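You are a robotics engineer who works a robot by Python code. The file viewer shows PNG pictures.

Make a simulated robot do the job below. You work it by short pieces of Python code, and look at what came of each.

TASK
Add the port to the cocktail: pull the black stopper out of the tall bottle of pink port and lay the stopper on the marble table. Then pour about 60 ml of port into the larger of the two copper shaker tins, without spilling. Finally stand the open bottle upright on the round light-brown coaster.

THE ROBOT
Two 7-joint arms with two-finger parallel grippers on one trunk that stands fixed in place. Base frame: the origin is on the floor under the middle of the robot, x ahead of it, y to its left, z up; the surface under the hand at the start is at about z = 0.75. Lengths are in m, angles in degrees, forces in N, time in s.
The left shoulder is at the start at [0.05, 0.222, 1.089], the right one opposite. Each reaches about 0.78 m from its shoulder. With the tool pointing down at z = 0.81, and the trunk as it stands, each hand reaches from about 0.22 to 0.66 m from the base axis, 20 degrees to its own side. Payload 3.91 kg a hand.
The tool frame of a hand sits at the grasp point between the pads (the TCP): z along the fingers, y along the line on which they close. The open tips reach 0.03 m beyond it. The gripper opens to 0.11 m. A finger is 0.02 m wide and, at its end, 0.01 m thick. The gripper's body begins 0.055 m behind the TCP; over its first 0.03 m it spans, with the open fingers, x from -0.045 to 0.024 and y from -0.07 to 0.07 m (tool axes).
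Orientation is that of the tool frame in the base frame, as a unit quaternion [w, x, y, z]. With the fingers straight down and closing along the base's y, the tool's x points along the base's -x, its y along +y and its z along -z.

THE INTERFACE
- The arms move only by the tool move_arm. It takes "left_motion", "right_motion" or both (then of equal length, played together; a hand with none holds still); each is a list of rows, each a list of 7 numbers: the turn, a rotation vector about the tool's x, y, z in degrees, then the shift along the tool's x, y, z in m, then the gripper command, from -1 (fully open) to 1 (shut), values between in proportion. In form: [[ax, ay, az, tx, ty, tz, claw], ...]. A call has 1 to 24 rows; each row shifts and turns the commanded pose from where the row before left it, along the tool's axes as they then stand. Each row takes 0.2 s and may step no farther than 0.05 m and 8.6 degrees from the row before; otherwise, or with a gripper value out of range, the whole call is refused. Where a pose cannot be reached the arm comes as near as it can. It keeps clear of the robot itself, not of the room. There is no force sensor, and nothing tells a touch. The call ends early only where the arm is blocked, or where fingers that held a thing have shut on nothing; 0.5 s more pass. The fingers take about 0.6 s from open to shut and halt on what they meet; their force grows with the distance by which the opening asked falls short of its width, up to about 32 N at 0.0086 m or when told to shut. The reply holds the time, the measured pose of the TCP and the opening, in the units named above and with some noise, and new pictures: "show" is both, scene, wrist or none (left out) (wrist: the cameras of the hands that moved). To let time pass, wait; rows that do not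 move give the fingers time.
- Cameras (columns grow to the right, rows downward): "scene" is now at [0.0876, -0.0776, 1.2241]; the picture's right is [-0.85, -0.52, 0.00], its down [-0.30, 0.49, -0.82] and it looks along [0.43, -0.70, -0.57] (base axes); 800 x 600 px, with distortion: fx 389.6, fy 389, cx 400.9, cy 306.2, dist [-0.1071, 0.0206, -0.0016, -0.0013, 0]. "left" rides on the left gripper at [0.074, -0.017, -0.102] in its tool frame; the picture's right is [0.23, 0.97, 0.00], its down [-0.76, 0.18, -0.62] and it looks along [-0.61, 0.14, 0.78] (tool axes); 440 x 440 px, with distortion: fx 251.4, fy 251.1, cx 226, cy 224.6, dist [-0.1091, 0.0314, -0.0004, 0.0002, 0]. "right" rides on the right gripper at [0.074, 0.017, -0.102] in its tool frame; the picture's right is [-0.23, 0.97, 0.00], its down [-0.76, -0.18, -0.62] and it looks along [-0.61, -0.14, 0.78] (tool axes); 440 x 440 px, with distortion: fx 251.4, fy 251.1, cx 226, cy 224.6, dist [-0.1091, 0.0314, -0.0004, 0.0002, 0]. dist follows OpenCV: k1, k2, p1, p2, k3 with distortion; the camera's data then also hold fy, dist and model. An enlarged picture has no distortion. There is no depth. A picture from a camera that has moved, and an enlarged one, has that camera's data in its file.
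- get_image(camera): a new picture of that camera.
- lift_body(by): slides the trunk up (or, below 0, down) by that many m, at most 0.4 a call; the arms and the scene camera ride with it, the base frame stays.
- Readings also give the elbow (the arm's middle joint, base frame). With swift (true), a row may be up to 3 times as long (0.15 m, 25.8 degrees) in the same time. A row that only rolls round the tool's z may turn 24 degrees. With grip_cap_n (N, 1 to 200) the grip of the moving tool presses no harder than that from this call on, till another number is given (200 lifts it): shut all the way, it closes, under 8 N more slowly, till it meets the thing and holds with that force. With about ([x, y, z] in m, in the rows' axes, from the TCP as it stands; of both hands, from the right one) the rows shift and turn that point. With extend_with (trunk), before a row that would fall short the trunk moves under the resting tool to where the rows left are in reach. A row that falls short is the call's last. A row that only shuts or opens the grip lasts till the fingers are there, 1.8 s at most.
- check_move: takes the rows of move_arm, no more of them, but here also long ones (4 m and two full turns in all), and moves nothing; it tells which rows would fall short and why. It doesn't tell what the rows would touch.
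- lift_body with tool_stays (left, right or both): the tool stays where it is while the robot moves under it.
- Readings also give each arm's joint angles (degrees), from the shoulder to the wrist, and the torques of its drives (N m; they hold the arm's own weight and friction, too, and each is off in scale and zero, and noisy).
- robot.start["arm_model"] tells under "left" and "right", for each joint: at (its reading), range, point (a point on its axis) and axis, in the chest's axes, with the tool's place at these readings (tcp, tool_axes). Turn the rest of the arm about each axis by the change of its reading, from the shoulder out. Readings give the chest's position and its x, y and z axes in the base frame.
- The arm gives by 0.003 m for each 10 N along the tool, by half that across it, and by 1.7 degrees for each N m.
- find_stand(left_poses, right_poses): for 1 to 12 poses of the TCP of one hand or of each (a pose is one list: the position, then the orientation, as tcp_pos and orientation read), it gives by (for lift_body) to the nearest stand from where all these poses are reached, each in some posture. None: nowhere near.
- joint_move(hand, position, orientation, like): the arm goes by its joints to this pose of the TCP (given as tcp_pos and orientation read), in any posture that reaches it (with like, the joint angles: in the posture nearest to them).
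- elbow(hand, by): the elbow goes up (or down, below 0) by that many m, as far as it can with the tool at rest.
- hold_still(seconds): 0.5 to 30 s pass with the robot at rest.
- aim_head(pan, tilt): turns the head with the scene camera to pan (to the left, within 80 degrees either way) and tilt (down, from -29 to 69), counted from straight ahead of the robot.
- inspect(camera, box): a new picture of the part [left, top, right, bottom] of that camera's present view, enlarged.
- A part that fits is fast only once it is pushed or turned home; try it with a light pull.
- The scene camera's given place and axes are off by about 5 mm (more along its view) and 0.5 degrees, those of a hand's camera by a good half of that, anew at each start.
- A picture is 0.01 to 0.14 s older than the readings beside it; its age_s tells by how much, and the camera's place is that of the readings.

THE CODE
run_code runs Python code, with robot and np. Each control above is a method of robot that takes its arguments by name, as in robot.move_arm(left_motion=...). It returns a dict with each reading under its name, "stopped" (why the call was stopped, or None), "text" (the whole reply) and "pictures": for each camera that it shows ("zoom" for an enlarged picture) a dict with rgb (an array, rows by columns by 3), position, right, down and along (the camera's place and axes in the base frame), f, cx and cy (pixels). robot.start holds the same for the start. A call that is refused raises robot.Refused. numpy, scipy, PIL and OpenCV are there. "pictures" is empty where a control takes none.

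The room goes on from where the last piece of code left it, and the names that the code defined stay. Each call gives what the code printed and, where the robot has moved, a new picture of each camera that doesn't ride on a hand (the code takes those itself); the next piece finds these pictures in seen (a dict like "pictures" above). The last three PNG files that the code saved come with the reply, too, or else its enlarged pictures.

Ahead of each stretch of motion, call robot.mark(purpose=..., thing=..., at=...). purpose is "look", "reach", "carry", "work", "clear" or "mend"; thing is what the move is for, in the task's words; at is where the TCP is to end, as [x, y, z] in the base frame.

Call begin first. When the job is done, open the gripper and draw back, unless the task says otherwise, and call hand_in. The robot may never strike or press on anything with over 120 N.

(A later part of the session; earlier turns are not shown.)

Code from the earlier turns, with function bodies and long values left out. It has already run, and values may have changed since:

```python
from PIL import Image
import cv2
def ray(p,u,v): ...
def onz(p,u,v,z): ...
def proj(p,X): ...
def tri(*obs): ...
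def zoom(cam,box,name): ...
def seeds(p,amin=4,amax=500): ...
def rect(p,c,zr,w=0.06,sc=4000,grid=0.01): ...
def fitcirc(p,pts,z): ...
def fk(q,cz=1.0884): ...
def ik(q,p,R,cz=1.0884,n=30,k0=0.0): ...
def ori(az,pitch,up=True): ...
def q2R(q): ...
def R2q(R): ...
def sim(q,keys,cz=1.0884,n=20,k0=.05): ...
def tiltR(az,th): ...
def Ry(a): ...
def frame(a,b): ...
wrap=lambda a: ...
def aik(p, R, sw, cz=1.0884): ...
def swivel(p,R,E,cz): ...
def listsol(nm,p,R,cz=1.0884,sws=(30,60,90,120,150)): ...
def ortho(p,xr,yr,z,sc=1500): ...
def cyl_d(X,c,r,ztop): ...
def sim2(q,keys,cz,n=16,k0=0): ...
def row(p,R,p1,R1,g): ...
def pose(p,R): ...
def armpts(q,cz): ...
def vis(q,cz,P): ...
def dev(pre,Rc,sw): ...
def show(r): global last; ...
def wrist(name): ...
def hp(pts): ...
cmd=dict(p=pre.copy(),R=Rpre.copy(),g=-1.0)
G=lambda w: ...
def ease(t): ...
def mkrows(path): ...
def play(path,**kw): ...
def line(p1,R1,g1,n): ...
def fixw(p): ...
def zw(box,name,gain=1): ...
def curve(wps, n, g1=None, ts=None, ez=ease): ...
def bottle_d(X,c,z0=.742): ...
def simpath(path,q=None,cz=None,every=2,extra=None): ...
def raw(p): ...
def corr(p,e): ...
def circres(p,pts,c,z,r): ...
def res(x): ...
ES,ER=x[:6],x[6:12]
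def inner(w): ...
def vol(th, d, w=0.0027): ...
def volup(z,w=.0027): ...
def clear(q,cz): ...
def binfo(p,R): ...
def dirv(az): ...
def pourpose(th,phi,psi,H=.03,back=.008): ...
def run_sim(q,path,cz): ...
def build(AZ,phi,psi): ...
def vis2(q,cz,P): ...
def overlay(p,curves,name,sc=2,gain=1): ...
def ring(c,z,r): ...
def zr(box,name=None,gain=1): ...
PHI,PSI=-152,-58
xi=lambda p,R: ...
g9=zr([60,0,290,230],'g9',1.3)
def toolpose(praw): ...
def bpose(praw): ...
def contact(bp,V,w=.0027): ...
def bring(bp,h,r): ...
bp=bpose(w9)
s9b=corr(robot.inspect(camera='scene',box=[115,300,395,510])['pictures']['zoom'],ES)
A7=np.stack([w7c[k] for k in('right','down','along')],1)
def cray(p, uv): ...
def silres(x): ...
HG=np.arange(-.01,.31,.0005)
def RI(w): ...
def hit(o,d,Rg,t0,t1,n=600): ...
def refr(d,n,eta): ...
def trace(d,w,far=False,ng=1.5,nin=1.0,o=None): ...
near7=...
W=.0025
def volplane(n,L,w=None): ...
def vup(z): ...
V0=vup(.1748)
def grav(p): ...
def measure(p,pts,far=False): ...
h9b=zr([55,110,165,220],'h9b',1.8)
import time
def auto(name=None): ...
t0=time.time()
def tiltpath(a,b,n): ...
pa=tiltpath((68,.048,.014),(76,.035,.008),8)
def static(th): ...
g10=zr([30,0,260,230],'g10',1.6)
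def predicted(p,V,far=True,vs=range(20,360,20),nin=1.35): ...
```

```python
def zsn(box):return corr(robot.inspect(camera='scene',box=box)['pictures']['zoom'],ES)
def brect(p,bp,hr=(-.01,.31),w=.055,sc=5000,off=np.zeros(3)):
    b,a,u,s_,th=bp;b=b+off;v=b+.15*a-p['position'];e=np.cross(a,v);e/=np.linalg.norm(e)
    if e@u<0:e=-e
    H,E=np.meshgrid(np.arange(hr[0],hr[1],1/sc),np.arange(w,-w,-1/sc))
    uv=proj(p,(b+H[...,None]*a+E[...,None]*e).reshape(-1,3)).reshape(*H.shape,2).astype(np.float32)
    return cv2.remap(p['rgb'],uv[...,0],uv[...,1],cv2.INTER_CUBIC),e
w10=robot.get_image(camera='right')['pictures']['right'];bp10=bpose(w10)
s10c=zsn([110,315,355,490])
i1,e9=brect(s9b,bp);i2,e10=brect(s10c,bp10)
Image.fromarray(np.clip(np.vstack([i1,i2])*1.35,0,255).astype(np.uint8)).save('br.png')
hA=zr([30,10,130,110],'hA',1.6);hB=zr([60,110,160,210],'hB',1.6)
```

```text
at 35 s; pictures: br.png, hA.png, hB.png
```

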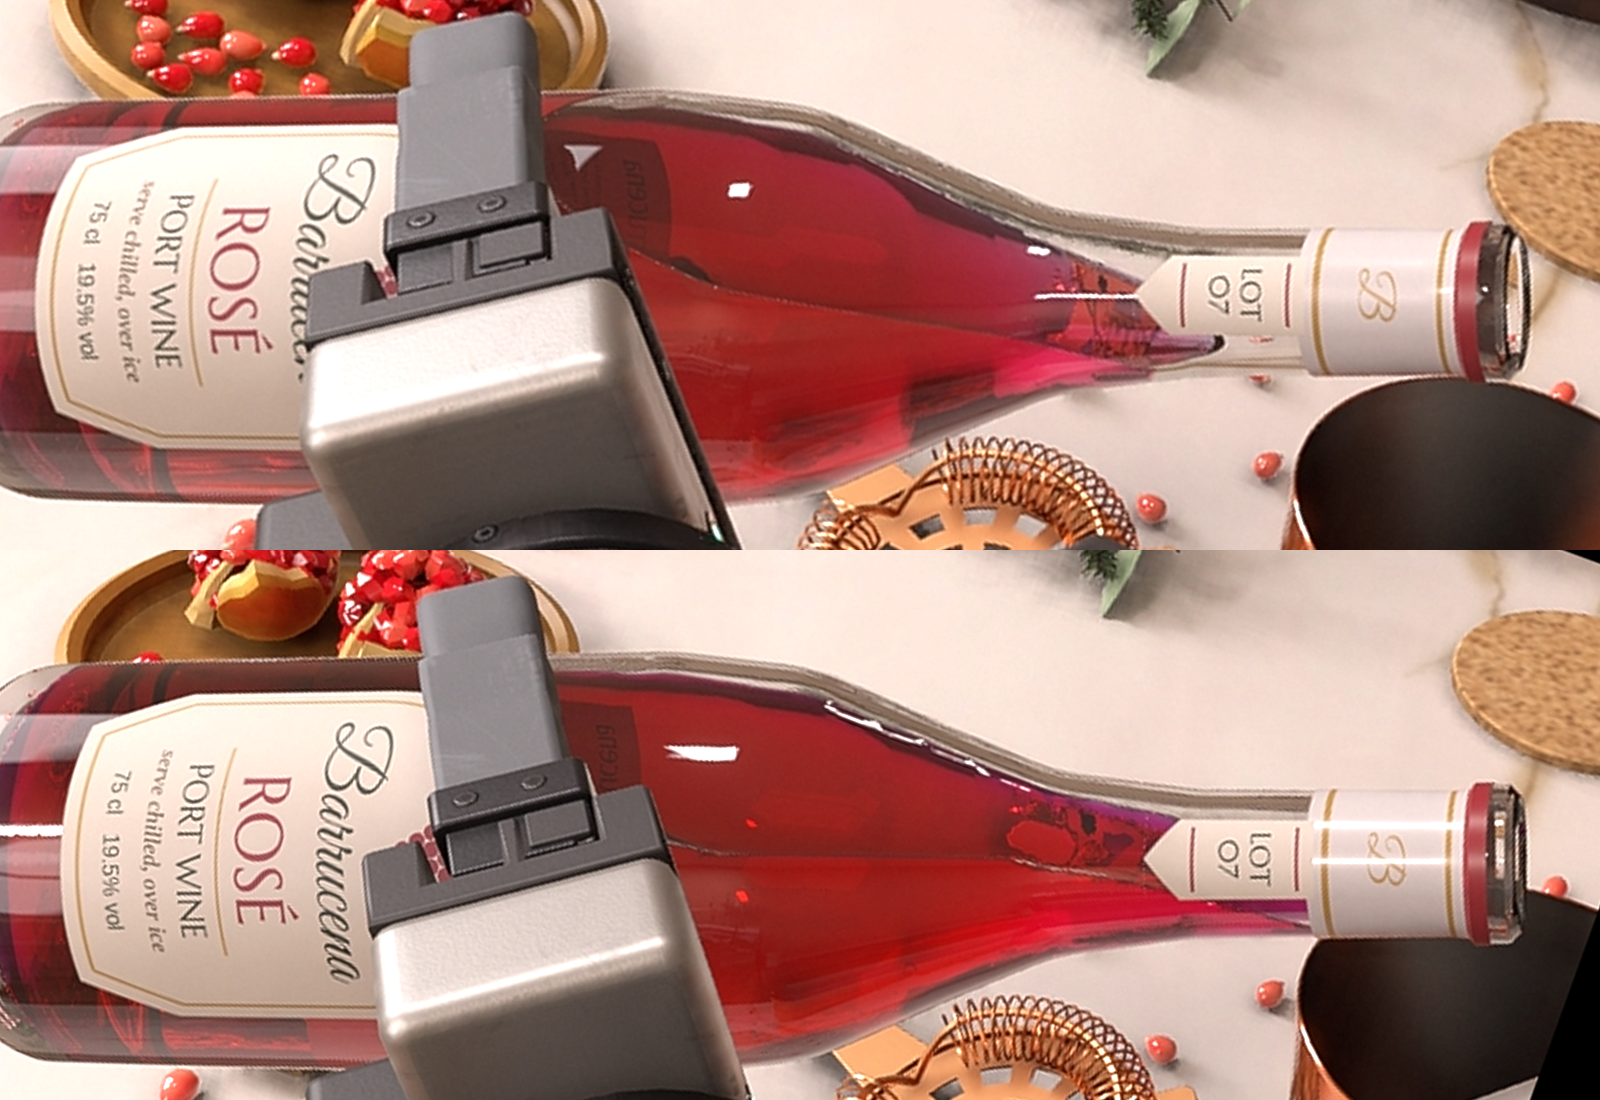

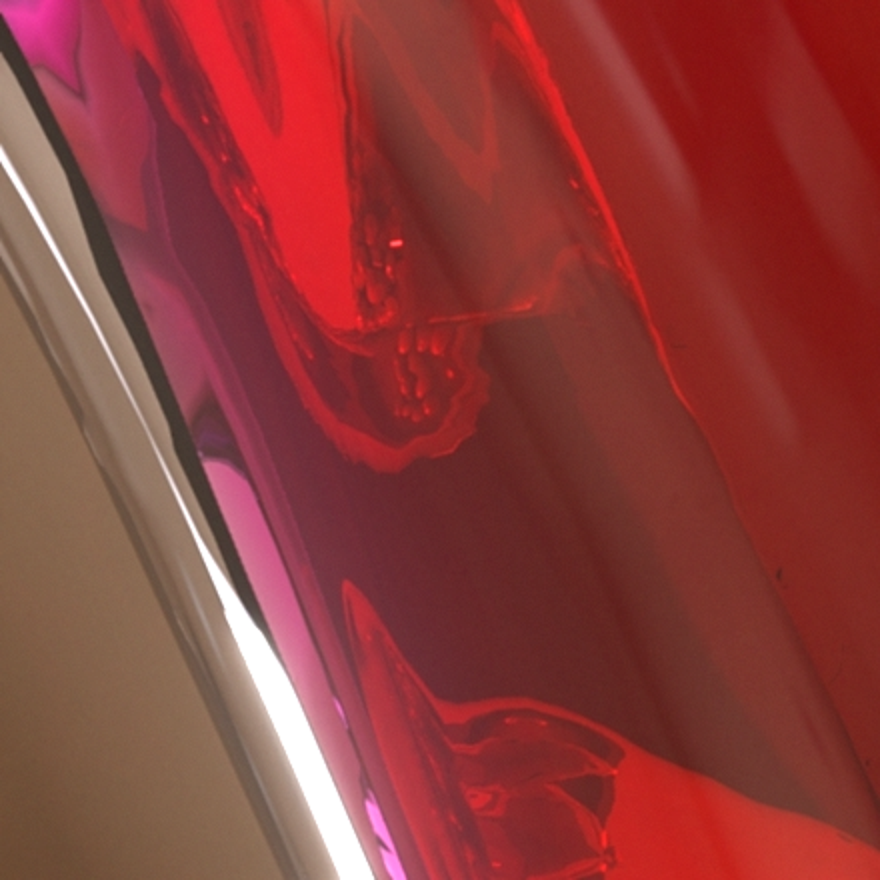

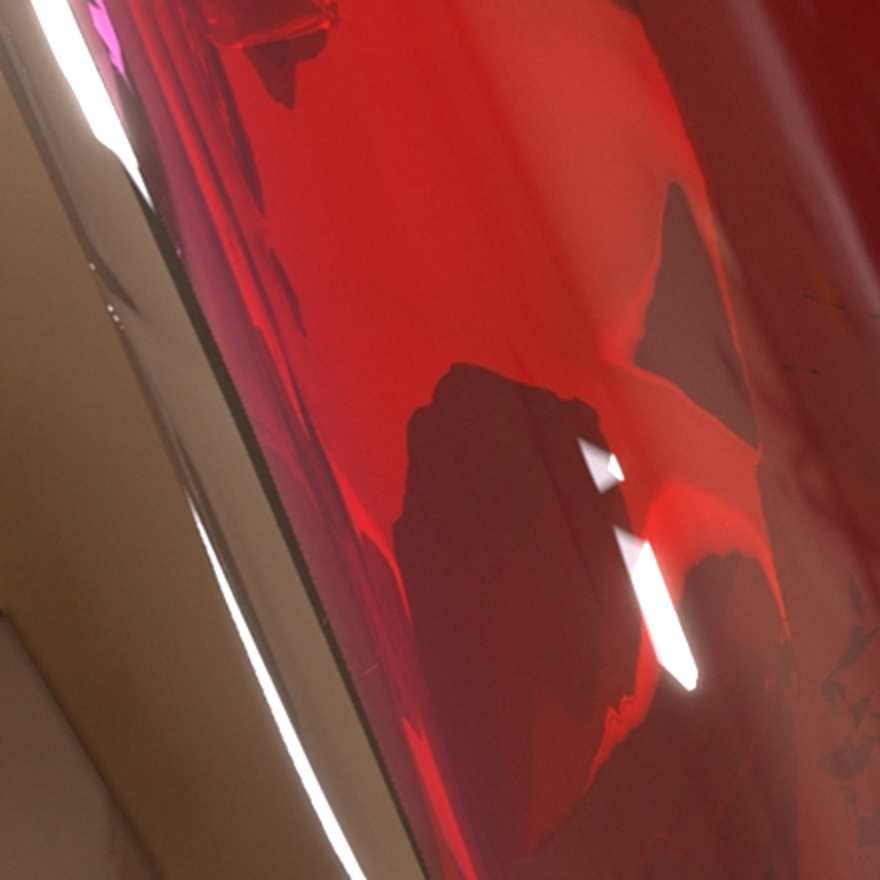

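```python
def smeasure(p,bp,e,pts,cy,cxr,sc=5000,hr0=-.01,w=.055,ww=W,verbose=True):
    b,a,u,s_,th=bp;off=e*(w-cy/sc)+a*(hr0+cxr/sc-.2825);Fm=np.stack([u,np.cross(a,u),a],1)
    o=Fm.T@(p['position']-b-off);n=Fm.T@[0,0,1.];out=[]
    for x,y in pts:
        X=b+a*(hr0+x/sc)+e*(w-y/sc);d=Fm.T@(X-p['position']);d/=np.linalg.norm(d);P=trace(d,ww,o=o)
        out.append((P[2],V0-volplane(n,P@n),P@n-(.292*n[2]-.0118*n[0])))
    out=np.array(out)
    if verbose:print('th %.2f'%th,'h',out[:,0].round(3),'\n  ml',out[:,1].round(1),'\n  head',out[:,2])
    return out
L9=[(640,258),(700,285),(760,299),(830,311),(900,323),(980,336),(1050,343),(1130,356)]
L10=[(x,y-550) for x,y in [(670,845),(720,854),(780,856),(850,856),(920,857),(1000,858),(1070,863),(1140,877),(1240,905),(1300,915)]]
smeasure(s9b,bp,e9,L9,300.5,1472);smeasure(s10c,bp10,e10,L10,312.5,1473)
def wm(p,pts,w):
    n=grav(p);return np.array([V0-volplane(n,trace(cray(p,x),w)@n) for x in hp(pts)]).round(1)
for w in (.0025,.0018,.001,.0003):
    print(w,'upright',np.mean([trace(d,w)[2] for d in near7]).round(4))
    print('  67 outer',wm(h9b,[(265,0),(320,240),(380,480),(440,715)],w),'inner',wm(h9b,[(287,0),(340,240),(396,480),(452,715)],w))
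    print('  75 outer',wm(hA,[(20,85),(120,310),(200,520)],w),wm(hB,[(155,215),(250,460),(340,680),(410,850)],w),'inner',wm(hA,[(42,85),(138,310),(220,520)],w),wm(hB,[(167,215),(264,460),(352,680),(420,850)],w))
```

```text
th 67.47 h [0.136 0.146 0.156 0.167 0.178 0.191 0.203 0.217] 
  ml [ -3.3  -1.2  -1.9  -2.2  -1.3  -1.3  -8.9 -15.4] 
  head [-0.0235 -0.0239 -0.0238 -0.0237 -0.0239 -0.0239 -0.0224 -0.0211]
th 75.63 h [0.138 0.146 0.156 0.167 0.179 0.193 0.206 0.219 0.238 0.249] 
  ml [-17.1 -16.7 -18.7 -19.  -17.4 -18.6 -24.2 -24.2 -15.1 -18.1] 
  head [-0.0025 -0.0026 -0.0023 -0.0023 -0.0025 -0.0023 -0.0015 -0.0015 -0.0028 -0.0024]
0.0025 upright 0.1748
  67 outer [-3.6 -4.2 -3.6 -3.1] inner [-0.4 -0.9 -0.5 -0.3]
  75 outer [-15.5 -17.7 -21.2] [-19.5 -22.  -22.6 -24.1] inner [-11.3 -13.8 -16.3] [-16.  -17.3 -18.1 -19.9]
0.0018 upright 0.1752
  67 outer [-3.4 -4.2 -3.9 -3.7] inner [-0.2 -0.8 -0.7 -0.8]
  75 outer [-15.  -17.5 -21.2] [-19.7 -22.3 -23.1 -24.8] inner [-10.7 -13.5 -16.1] [-16.1 -17.6 -18.5 -20.5]
0.001 upright 0.1756
  67 outer [-3.1 -4.2 -4.2 -4.3] inner [ 0.1 -0.8 -0.9 -1.4]
  75 outer [-14.4 -17.3 -21.2] [-20.  -22.7 -23.6 -25.5] inner [-10.  -13.1 -15.9] [-16.2 -17.8 -19.  -21.2]
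0.0003 upright 0.176
  67 outer [-2.9 -4.2 -4.4 -4.9] inner [ 0.4 -0.7 -1.1 -1.9]
  75 outer [-14.  -17.1 -21.2] [-20.2 -23.1 -24.1 -26.2] inner [ -9.4 -12.8 -15.8] [-16.3 -18.1 -19.4 -21.8]
at 35 s; pictures: none, as the robot has not moved
```

```python
r=robot.hold_still(seconds=0.8);show(r)
hB2=zr([60,110,160,210],'hB',1.6)
s10d=zsn([110,315,355,490]);w10=robot.get_image(camera='right')['pictures']['right'];bp10b=bpose(w10);print(bp10b[4],bp10b[0],bp10[0])
i3,_=brect(s10d,bp10)
Image.fromarray(np.clip(np.vstack([i2,i3])*1.35,0,255).astype(np.uint8)).save('br.png')
m10=zoom('scene',[305,335,375,388],'m10')
```

```text
t 36.1 stop None p [0.388, -0.3971, 0.9195] q [-0.228, 0.401, -0.601, 0.653] open 0.0807 
 j [1.1, 69.6, -44.9, 128.8, -42.3, -90.6, 2.1] tq [6.38, 12.33, 10.08, 6.68, -2.21, -1.34, -0.02] elb [0.0676, -0.4978, 1.0218] cz 1.1417 sw 89 clr 0.037
75.63244110013234 [ 0.4831 -0.3589  0.898 ] [ 0.483  -0.3589  0.8979]
m10 (602, 800, 3) {'position': array([ 0.0604, -0.0922,  1.2843]), 'right': array([-0.9777, -0.2098,  0.0006]), 'down': array([-0.1059,  0.491 , -0.8647]), 'along': array([ 0.1811, -0.8455, -0.5023]), 'f': 4333.3, 'cx': 1083.3, 'cy': -321.0, 'age_s': 0.118}
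at 36 s; pictures: scene, hB.png, br.png, m10.png
```

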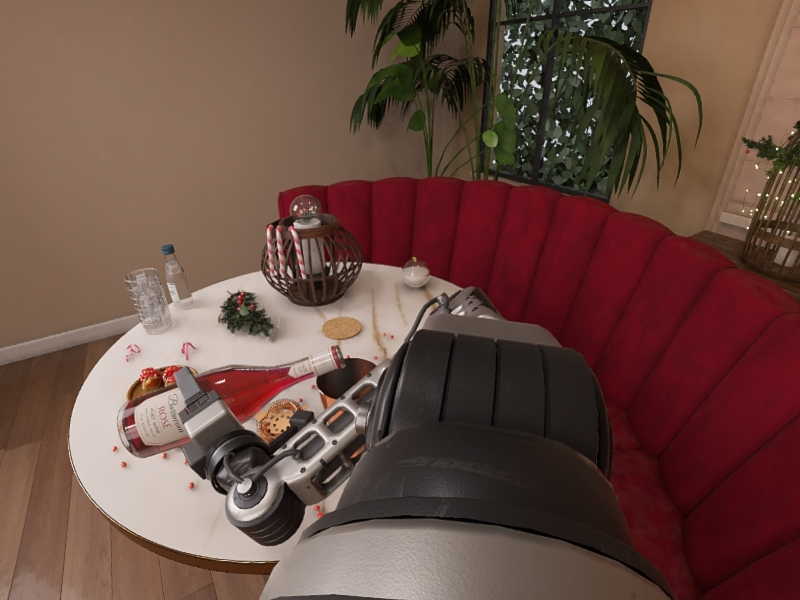

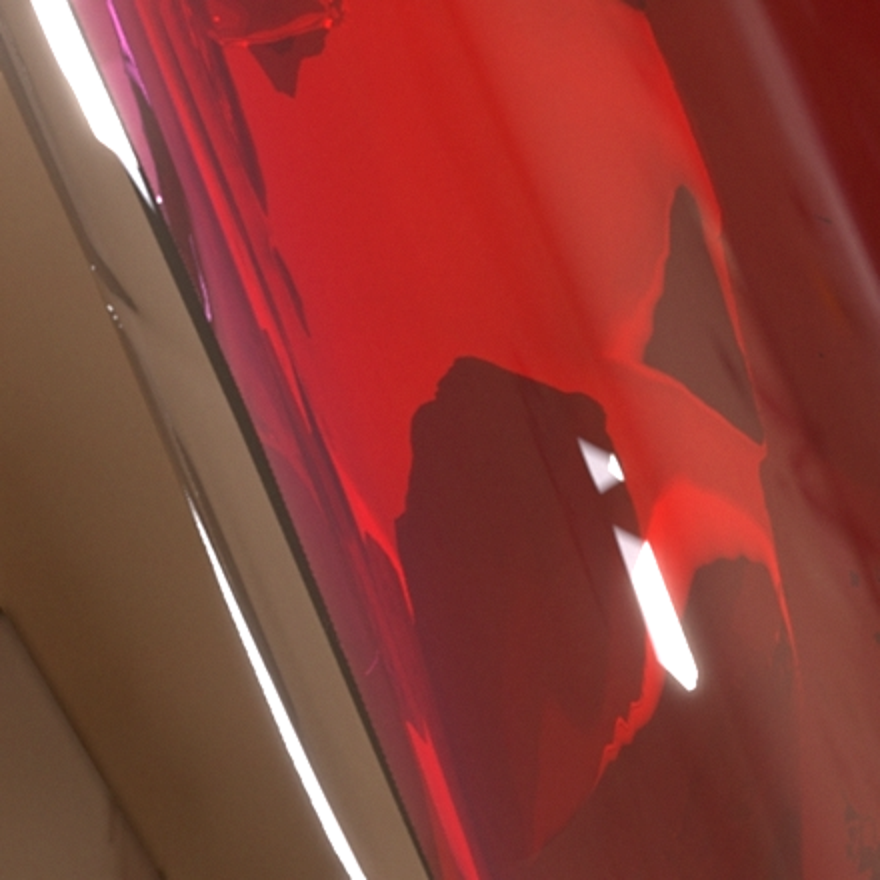

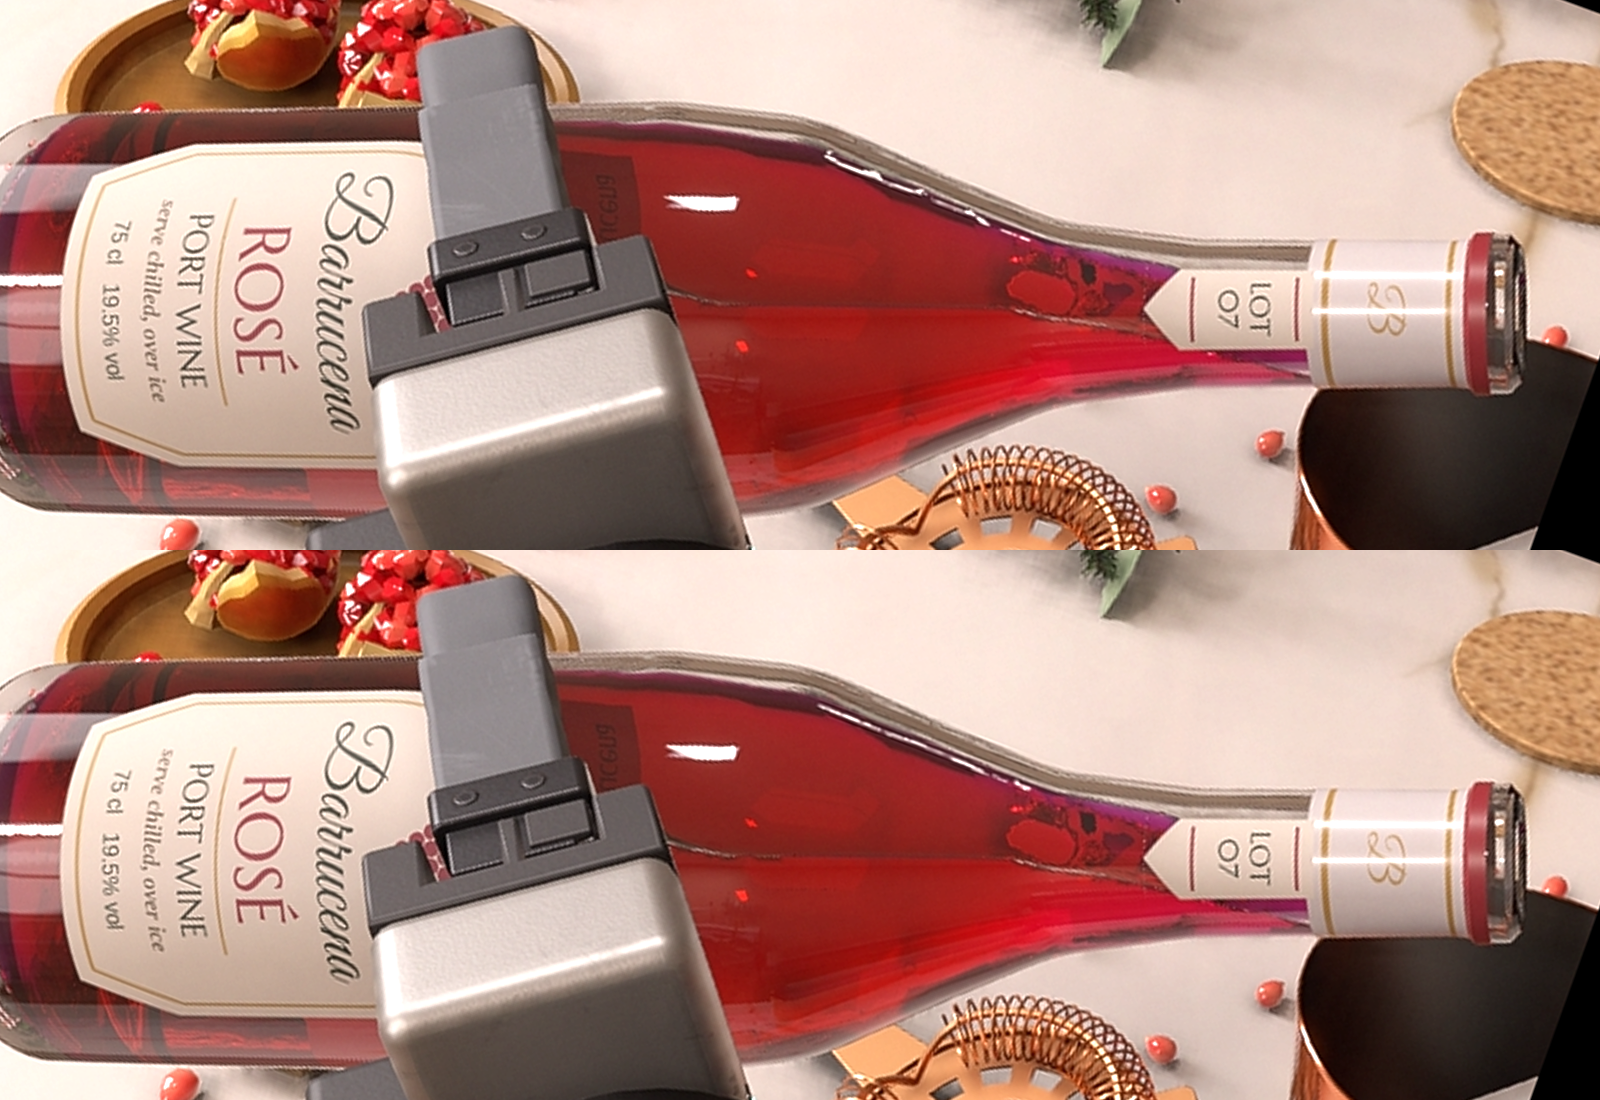

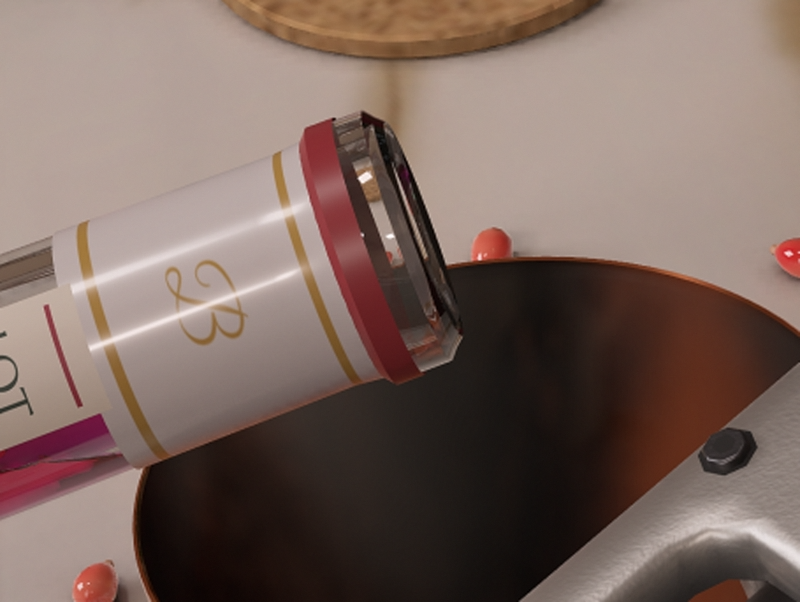

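```python
for i in range(3):
    r=robot.get_image(camera='right');print({k:v for k,v in r.items() if k not in('pictures',)})
r=robot.inspect(camera='right',box=[0,0,100,100]);print(r['text'])
q=np.array(last['right_joint angles']);f_=fk(q,1.1417);com=bp10[0]+.1*bp10[1]
print('Nm per 60 ml',[round(float(np.cross(com-f_[2][i],[0,0,-.06*9.81])@f_[3][i]),3) for i in range(7)])
```

```text
{'stopped': None, 'text': 'taken', 'taken': ''}
{'stopped': None, 'text': 'taken', 'taken': ''}
{'stopped': None, 'text': 'taken', 'taken': ''}
3.77 times; it has an f, cx and cy of its own
Nm per 60 ml [-0.204, -0.107, -0.191, -0.086, 0.113, 0.034, -0.0]
at 36 s; pictures: 100_zoom.png
```

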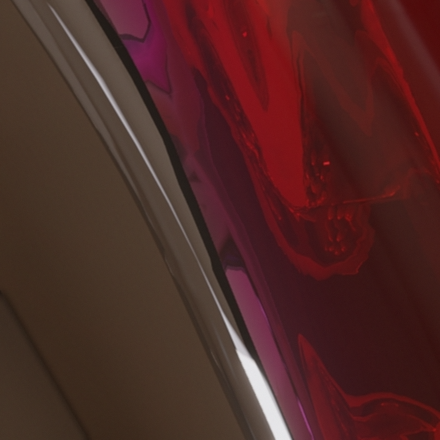

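```python
def level(p=None):
    p=zr([60,110,160,210]) if p is None else p
    im=cv2.GaussianBlur(p['rgb'].astype(np.float32),(0,0),.8);n=grav(p);out=[]
    for v in range(125,435,20):
        m=(im[v,:,0]>1.6*im[v,:,1])&(im[v,:,0]>35);i=np.nonzero((np.convolve(m,np.ones(16),'valid')>=15)&m[:-15])[0]
        if not len(i):continue
        P=trace(cray(p,(i[0]-.5,v)),W)
        if not np.isnan(P[0]):out.append((V0-volplane(n,P@n),P@n-(.292*n[2]-.0118*np.hypot(*n[:2]))))
    out=np.array(out);return dict(ml=float(np.median(out[:,0])),sd=float(out[:,0].std()),head=float(np.median(out[:,1])),th=float(np.degrees(np.arccos(n[2]))),p=p)
print({k:v for k,v in level(hB2).items() if k!='p'},{k:v for k,v in level(h9b).items() if k!='p'})
LOG=[]
def obs(r):
    l=level();l['m']=robot.inspect(camera='scene',box=[300,340,390,408])['pictures']['zoom'];l['t']=r['t'];l['tq']=r['right_joint torques'];LOG.append(l)
    print('t %.1f th %.2f ml %.1f sd %.1f head %.4f tq5 %.2f'%(l['t'],l['th'],l['ml'],l['sd'],l['head'],l['tq'][4]));return l
TH=76.
def tilt(th,n):
    global TH,last
    pa=tiltpath((TH,.035,.008),(th,.035,.008),n);r=robot.move_arm(right_motion=mkrows(pa));cmd.update(p=pa[-1][0],R=pa[-1][1]);TH=th;last=r
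    if r['stopped']:print('STOP',r['stopped'])
    return r
def sheet(ls,name='sheet'):
    ims=[cv2.resize(l['m']['rgb'],(532,400)) for l in ls]
    while len(ims)%3:ims.append(ims[0]*0)
    Image.fromarray(np.clip(np.vstack([np.hstack(ims[i:i+3]) for i in range(0,len(ims),3)])*1.3,0,255).astype(np.uint8)).save(name+'.png')
l=obs(tilt(77.3,3))
if l['ml']<10:l=obs(tilt(78.4,3))
if l['ml']<25:l=obs(robot.hold_still(seconds=.5))
if l['ml']>30:l=obs(tilt(74,3))
sheet(LOG)
```

```text
{'ml': -17.13395184057947, 'sd': 0.9225346409455472, 'head': -0.002532656955295892, 'th': 75.63105431193587} {'ml': -0.866033363278234, 'sd': 2.845588556330636, 'head': -0.0239999298372639, 'th': 67.46984963350323}
t 36.9 th 76.79 ml -21.1 sd 3.0 head 0.0006 tq5 -2.26
t 38.7 th 78.18 ml -16.7 sd 3.2 head 0.0033 tq5 -2.16
t 40.2 th 78.21 ml -15.2 sd 2.3 head 0.0031 tq5 -2.18
at 41 s; pictures: scene, sheet.png
```

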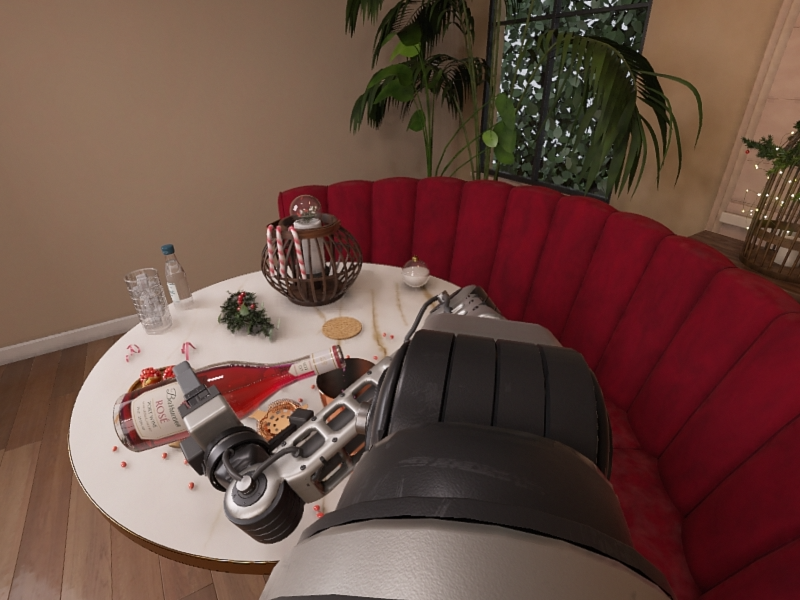

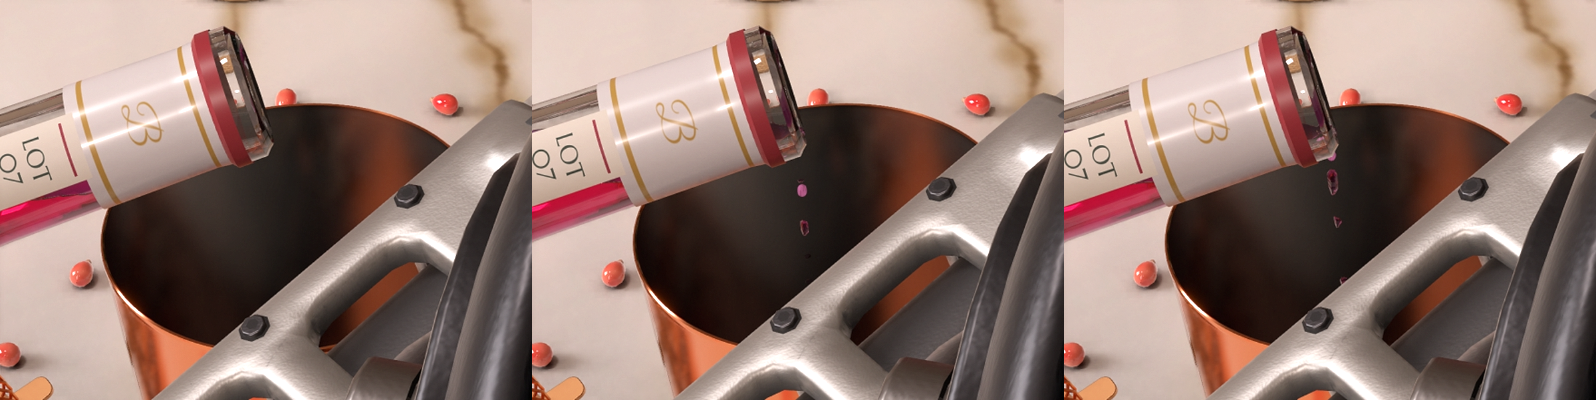

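```python
k0=len(LOG);GOAL=41.0   # gauge read about -19 before any flow
l=obs(tilt(80.0,4));prev=l;rate=5.
for i in range(25):
    if l['ml']+rate*1.2>=GOAL-rate*.7:break
    if l['head']<.0062 and TH<80.95 and l['ml']<GOAL-14: r=tilt(min(TH+.5,81.0),2)
    elif l['head']<.0040 and TH<81.9: r=tilt(TH+.3,2)
    else: r=robot.hold_still(seconds=.5)
    l=obs(r);rate=max(.5,.5*rate+.5*(l['ml']-prev['ml'])/(l['t']-prev['t']));prev=l
l=obs(tilt(76.0,4))
sheet(LOG[k0:]);show(last)
Image.fromarray(np.clip(np.hstack([x['p']['rgb'] for x in (LOG[k0],LOG[-2],LOG[-1])])*1.6,0,255).astype(np.uint8)).save('lv.png')
```

```text
t 46.0 th 79.55 ml -6.6 sd 2.5 head 0.0054 tq5 -2.19
t 47.9 th 80.17 ml -0.0 sd 2.8 head 0.0063 tq5 -2.17
t 49.4 th 80.17 ml 2.6 sd 2.9 head 0.0060 tq5 -2.18
t 51.4 th 80.79 ml 25.8 sd 3.0 head 0.0055 tq5 -2.18
t 52.8 th 80.79 ml 34.2 sd 6.5 head 0.0048 tq5 -2.15
t 54.9 th 75.54 ml 46.4 sd 3.2 head -0.0107 tq5 -2.18
t 54.9 stop None p [0.3884, -0.3987, 0.9204] q [-0.229, 0.401, -0.6, 0.653] open 0.0807 
 j [0.8, 69.7, -44.5, 128.8, -42.4, -90.5, 2.3] tq [5.9, 11.31, 10.13, 6.3, -2.18, -1.3, -0.02] elb [0.0634, -0.4983, 1.025] cz 1.1417 sw 89 clr 0.036
at 56 s; pictures: scene, sheet.png, lv.png
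```

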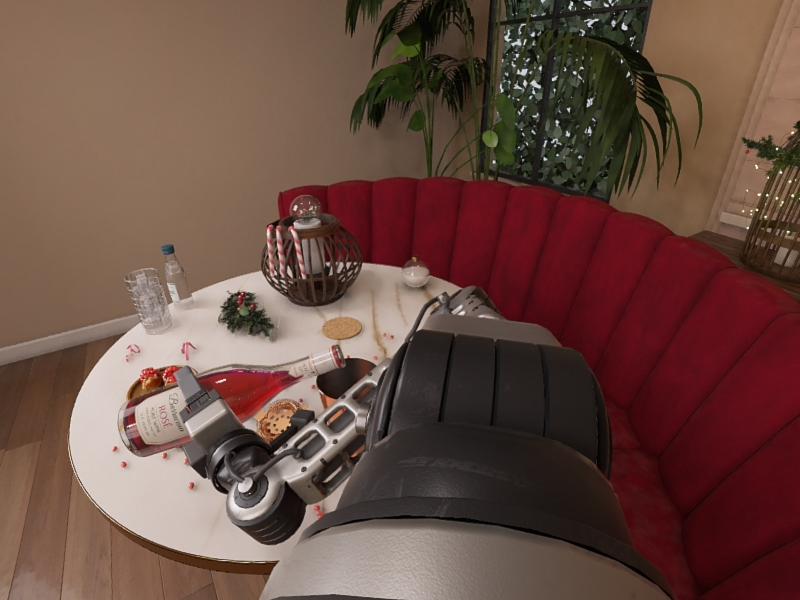

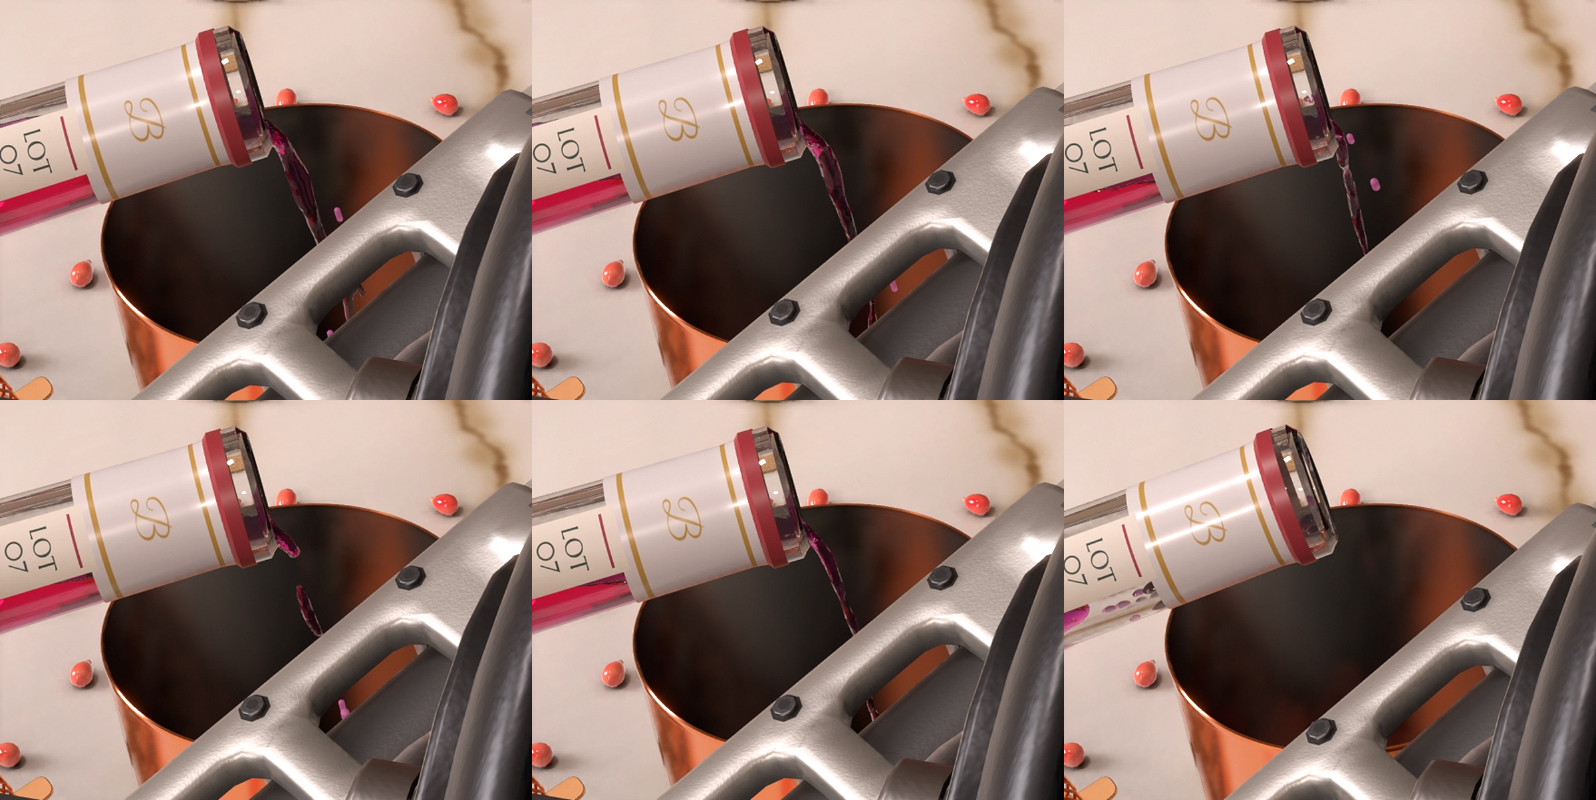

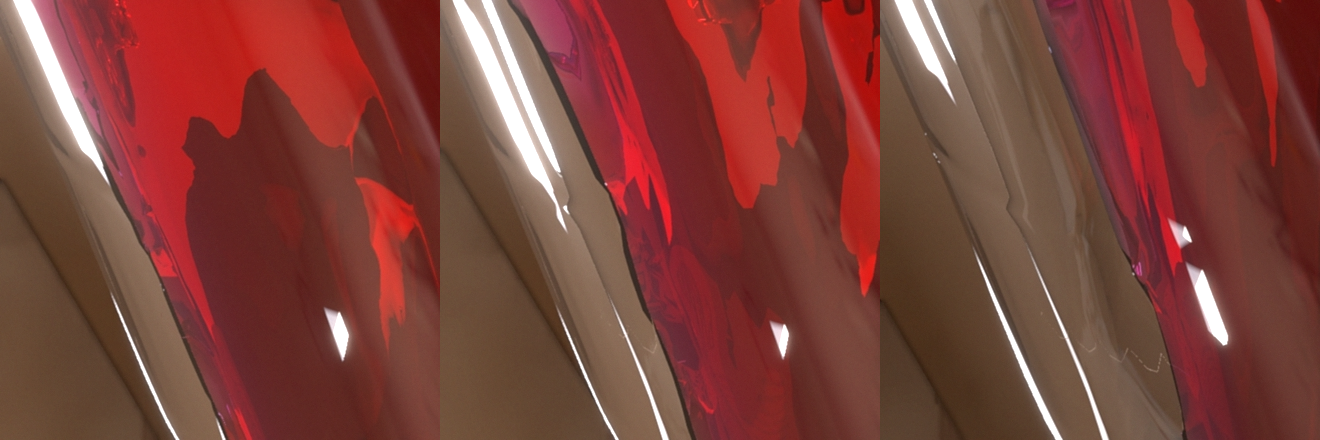

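```python
l=level();print({k:v for k,v in l.items() if k!='p'})
pa=tiltpath((76,.035,.008),(68,.048,.014),6);r11=play(pa);TH=68
l=level();print({k:v for k,v in l.items() if k!='p'})
print(auto('a2'))
w11=robot.get_image(camera='right')['pictures']['right'];bp11=bpose(w11);s11=zsn([110,315,355,490])
i4,e11=brect(s11,bp11)
Image.fromarray(np.clip(np.vstack([i1,i4])*1.35,0,255).astype(np.uint8)).save('br.png')
```

```text
{'ml': 43.45666592401312, 'sd': 6.84018192015503, 'head': -0.010336034620720812, 'th': 75.56510226325074}
t 57.7 stop None p [0.3886, -0.3982, 0.908] q [-0.177, 0.448, -0.59, 0.648] open 0.0807 
 j [3.1, 70.0, -47.4, 128.6, -39.0, -90.8, -4.3] tq [6.04, 12.38, 10.0, 6.72, -2.11, -1.42, -0.02] elb [0.0694, -0.4955, 1.0285] cz 1.1414 sw 90 clr 0.038
 err [0.0012 0.0002 0.0004] [-0.31  0.08 -0.17]
{'ml': 61.42989264178573, 'sd': 2.3025426474982833, 'head': -0.033711590814281336, 'th': 67.63992318996256}
[57.9 58.2 58.4 57.5 57.6 57.2 57.3 57.4 56.8 56.9 56.9 56.2 56.2 56.2 56.3 56.3 57.1 58. ]
(57.14632315999455, -0.03309631004082273, 67.63992318996256)
at 58 s; pictures: scene, a2.png, br.png
```

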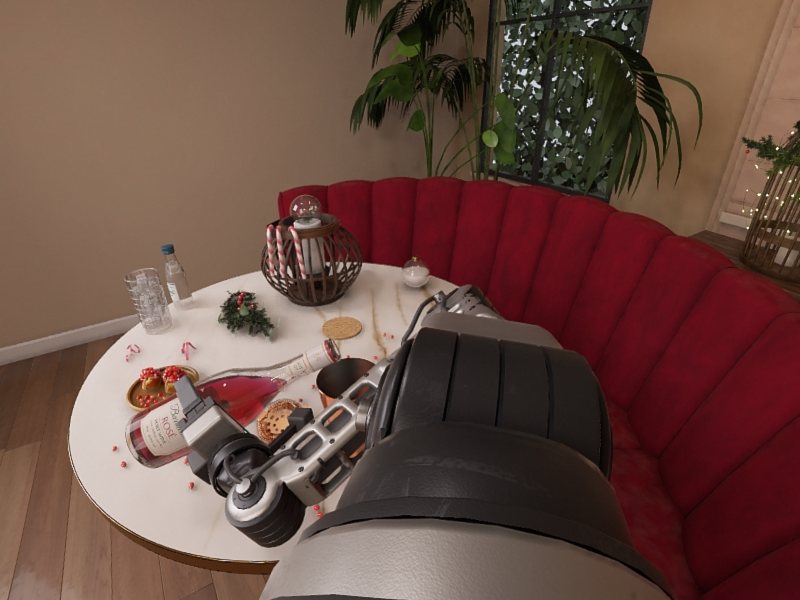

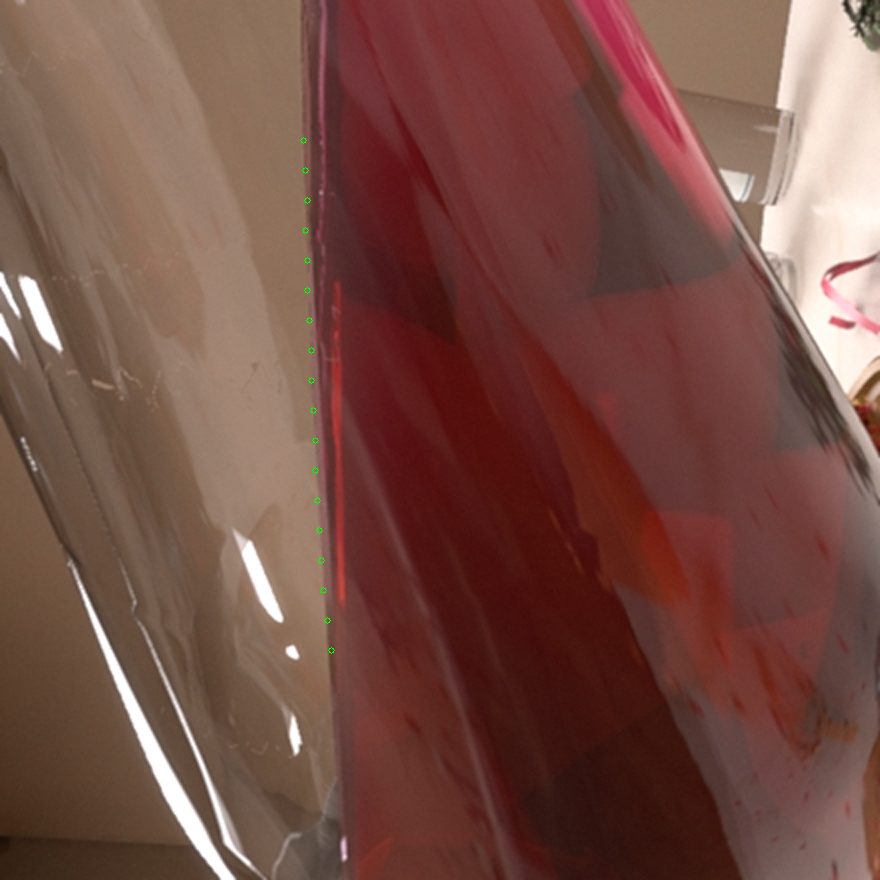

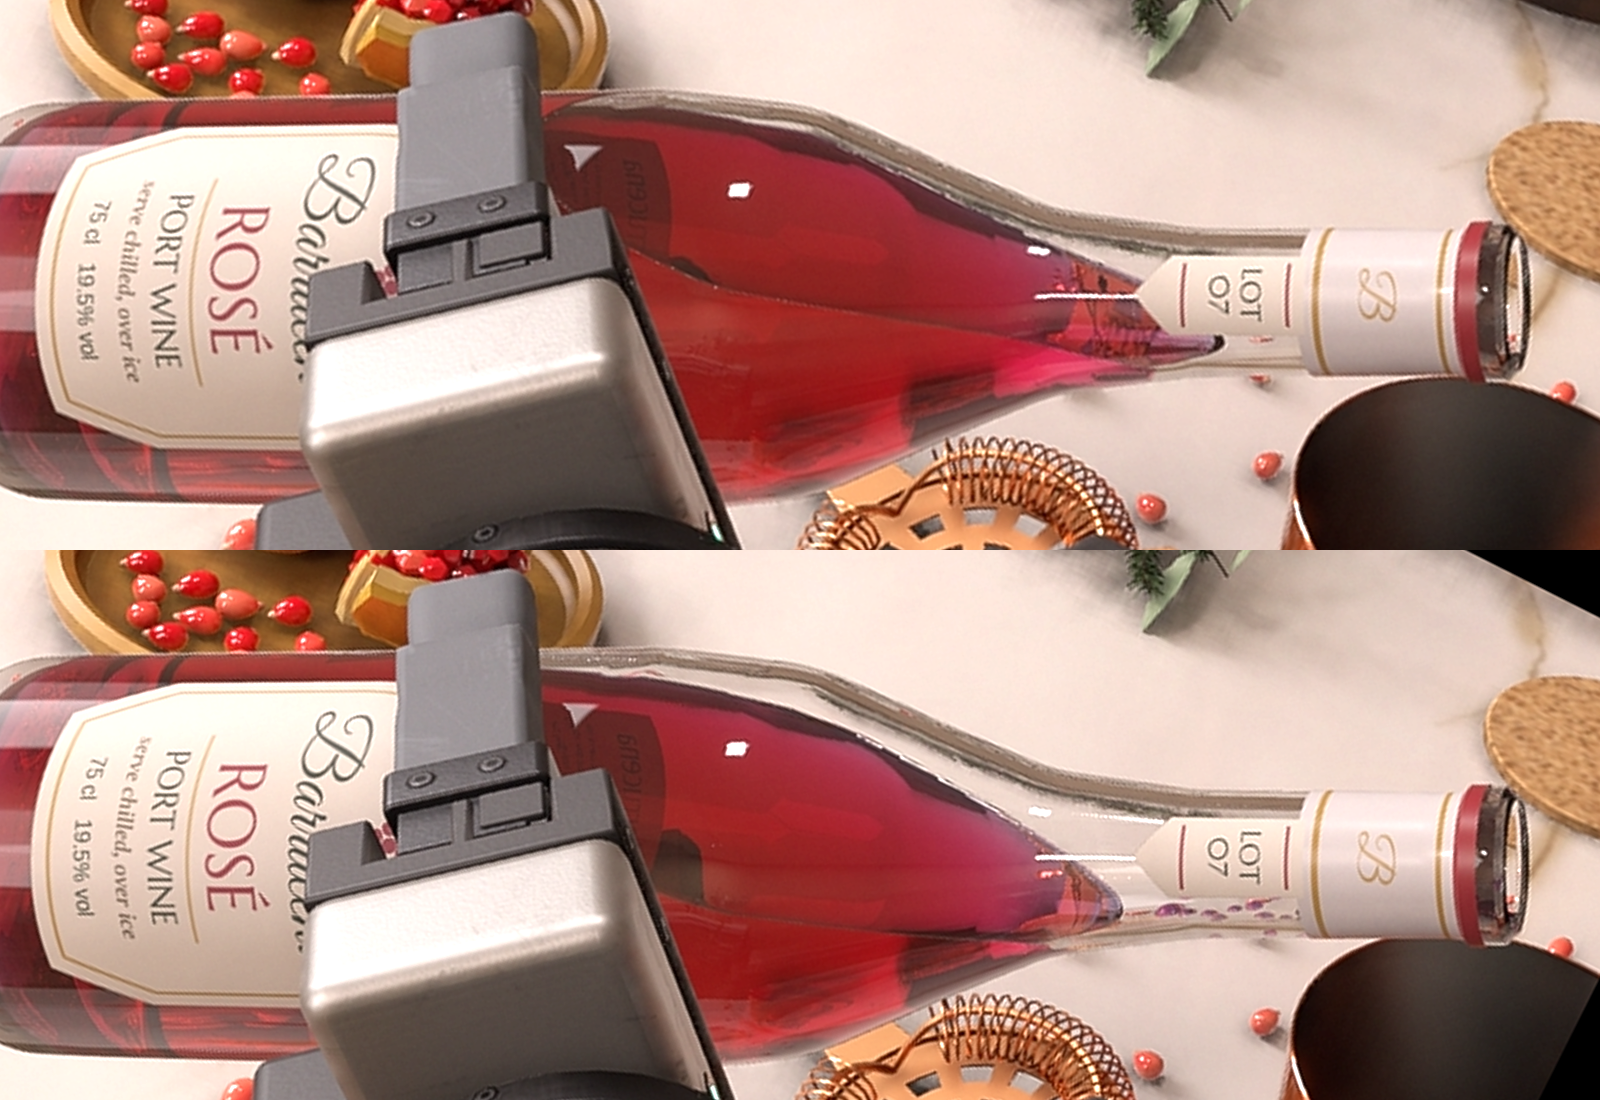

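```python
sl=corr(zoom('scene',[215,190,415,350],'sl'),ES)
sk=corr(zoom('scene',[305,300,375,353],'sk'),ES)
```

```text
sl (602, 800, 3) {'position': array([ 0.0603, -0.0922,  1.2839]), 'right': array([-0.9777, -0.2098,  0.0006]), 'down': array([-0.1059,  0.491 , -0.8647]), 'along': array([ 0.1811, -0.8455, -0.5023]), 'f': 1419.5, 'cx': 723.3, 'cy': 436.9, 'age_s': 0.125}
sk (602, 800, 3) {'position': array([ 0.0603, -0.0922,  1.2839]), 'right': array([-0.9777, -0.2098,  0.0006]), 'down': array([-0.1059,  0.491 , -0.8647]), 'along': array([ 0.1811, -0.8455, -0.5023]), 'f': 4387.2, 'cx': 1089.7, 'cy': 69.3, 'age_s': 0.125}
at 58 s; pictures: sl.png, sk.png
```

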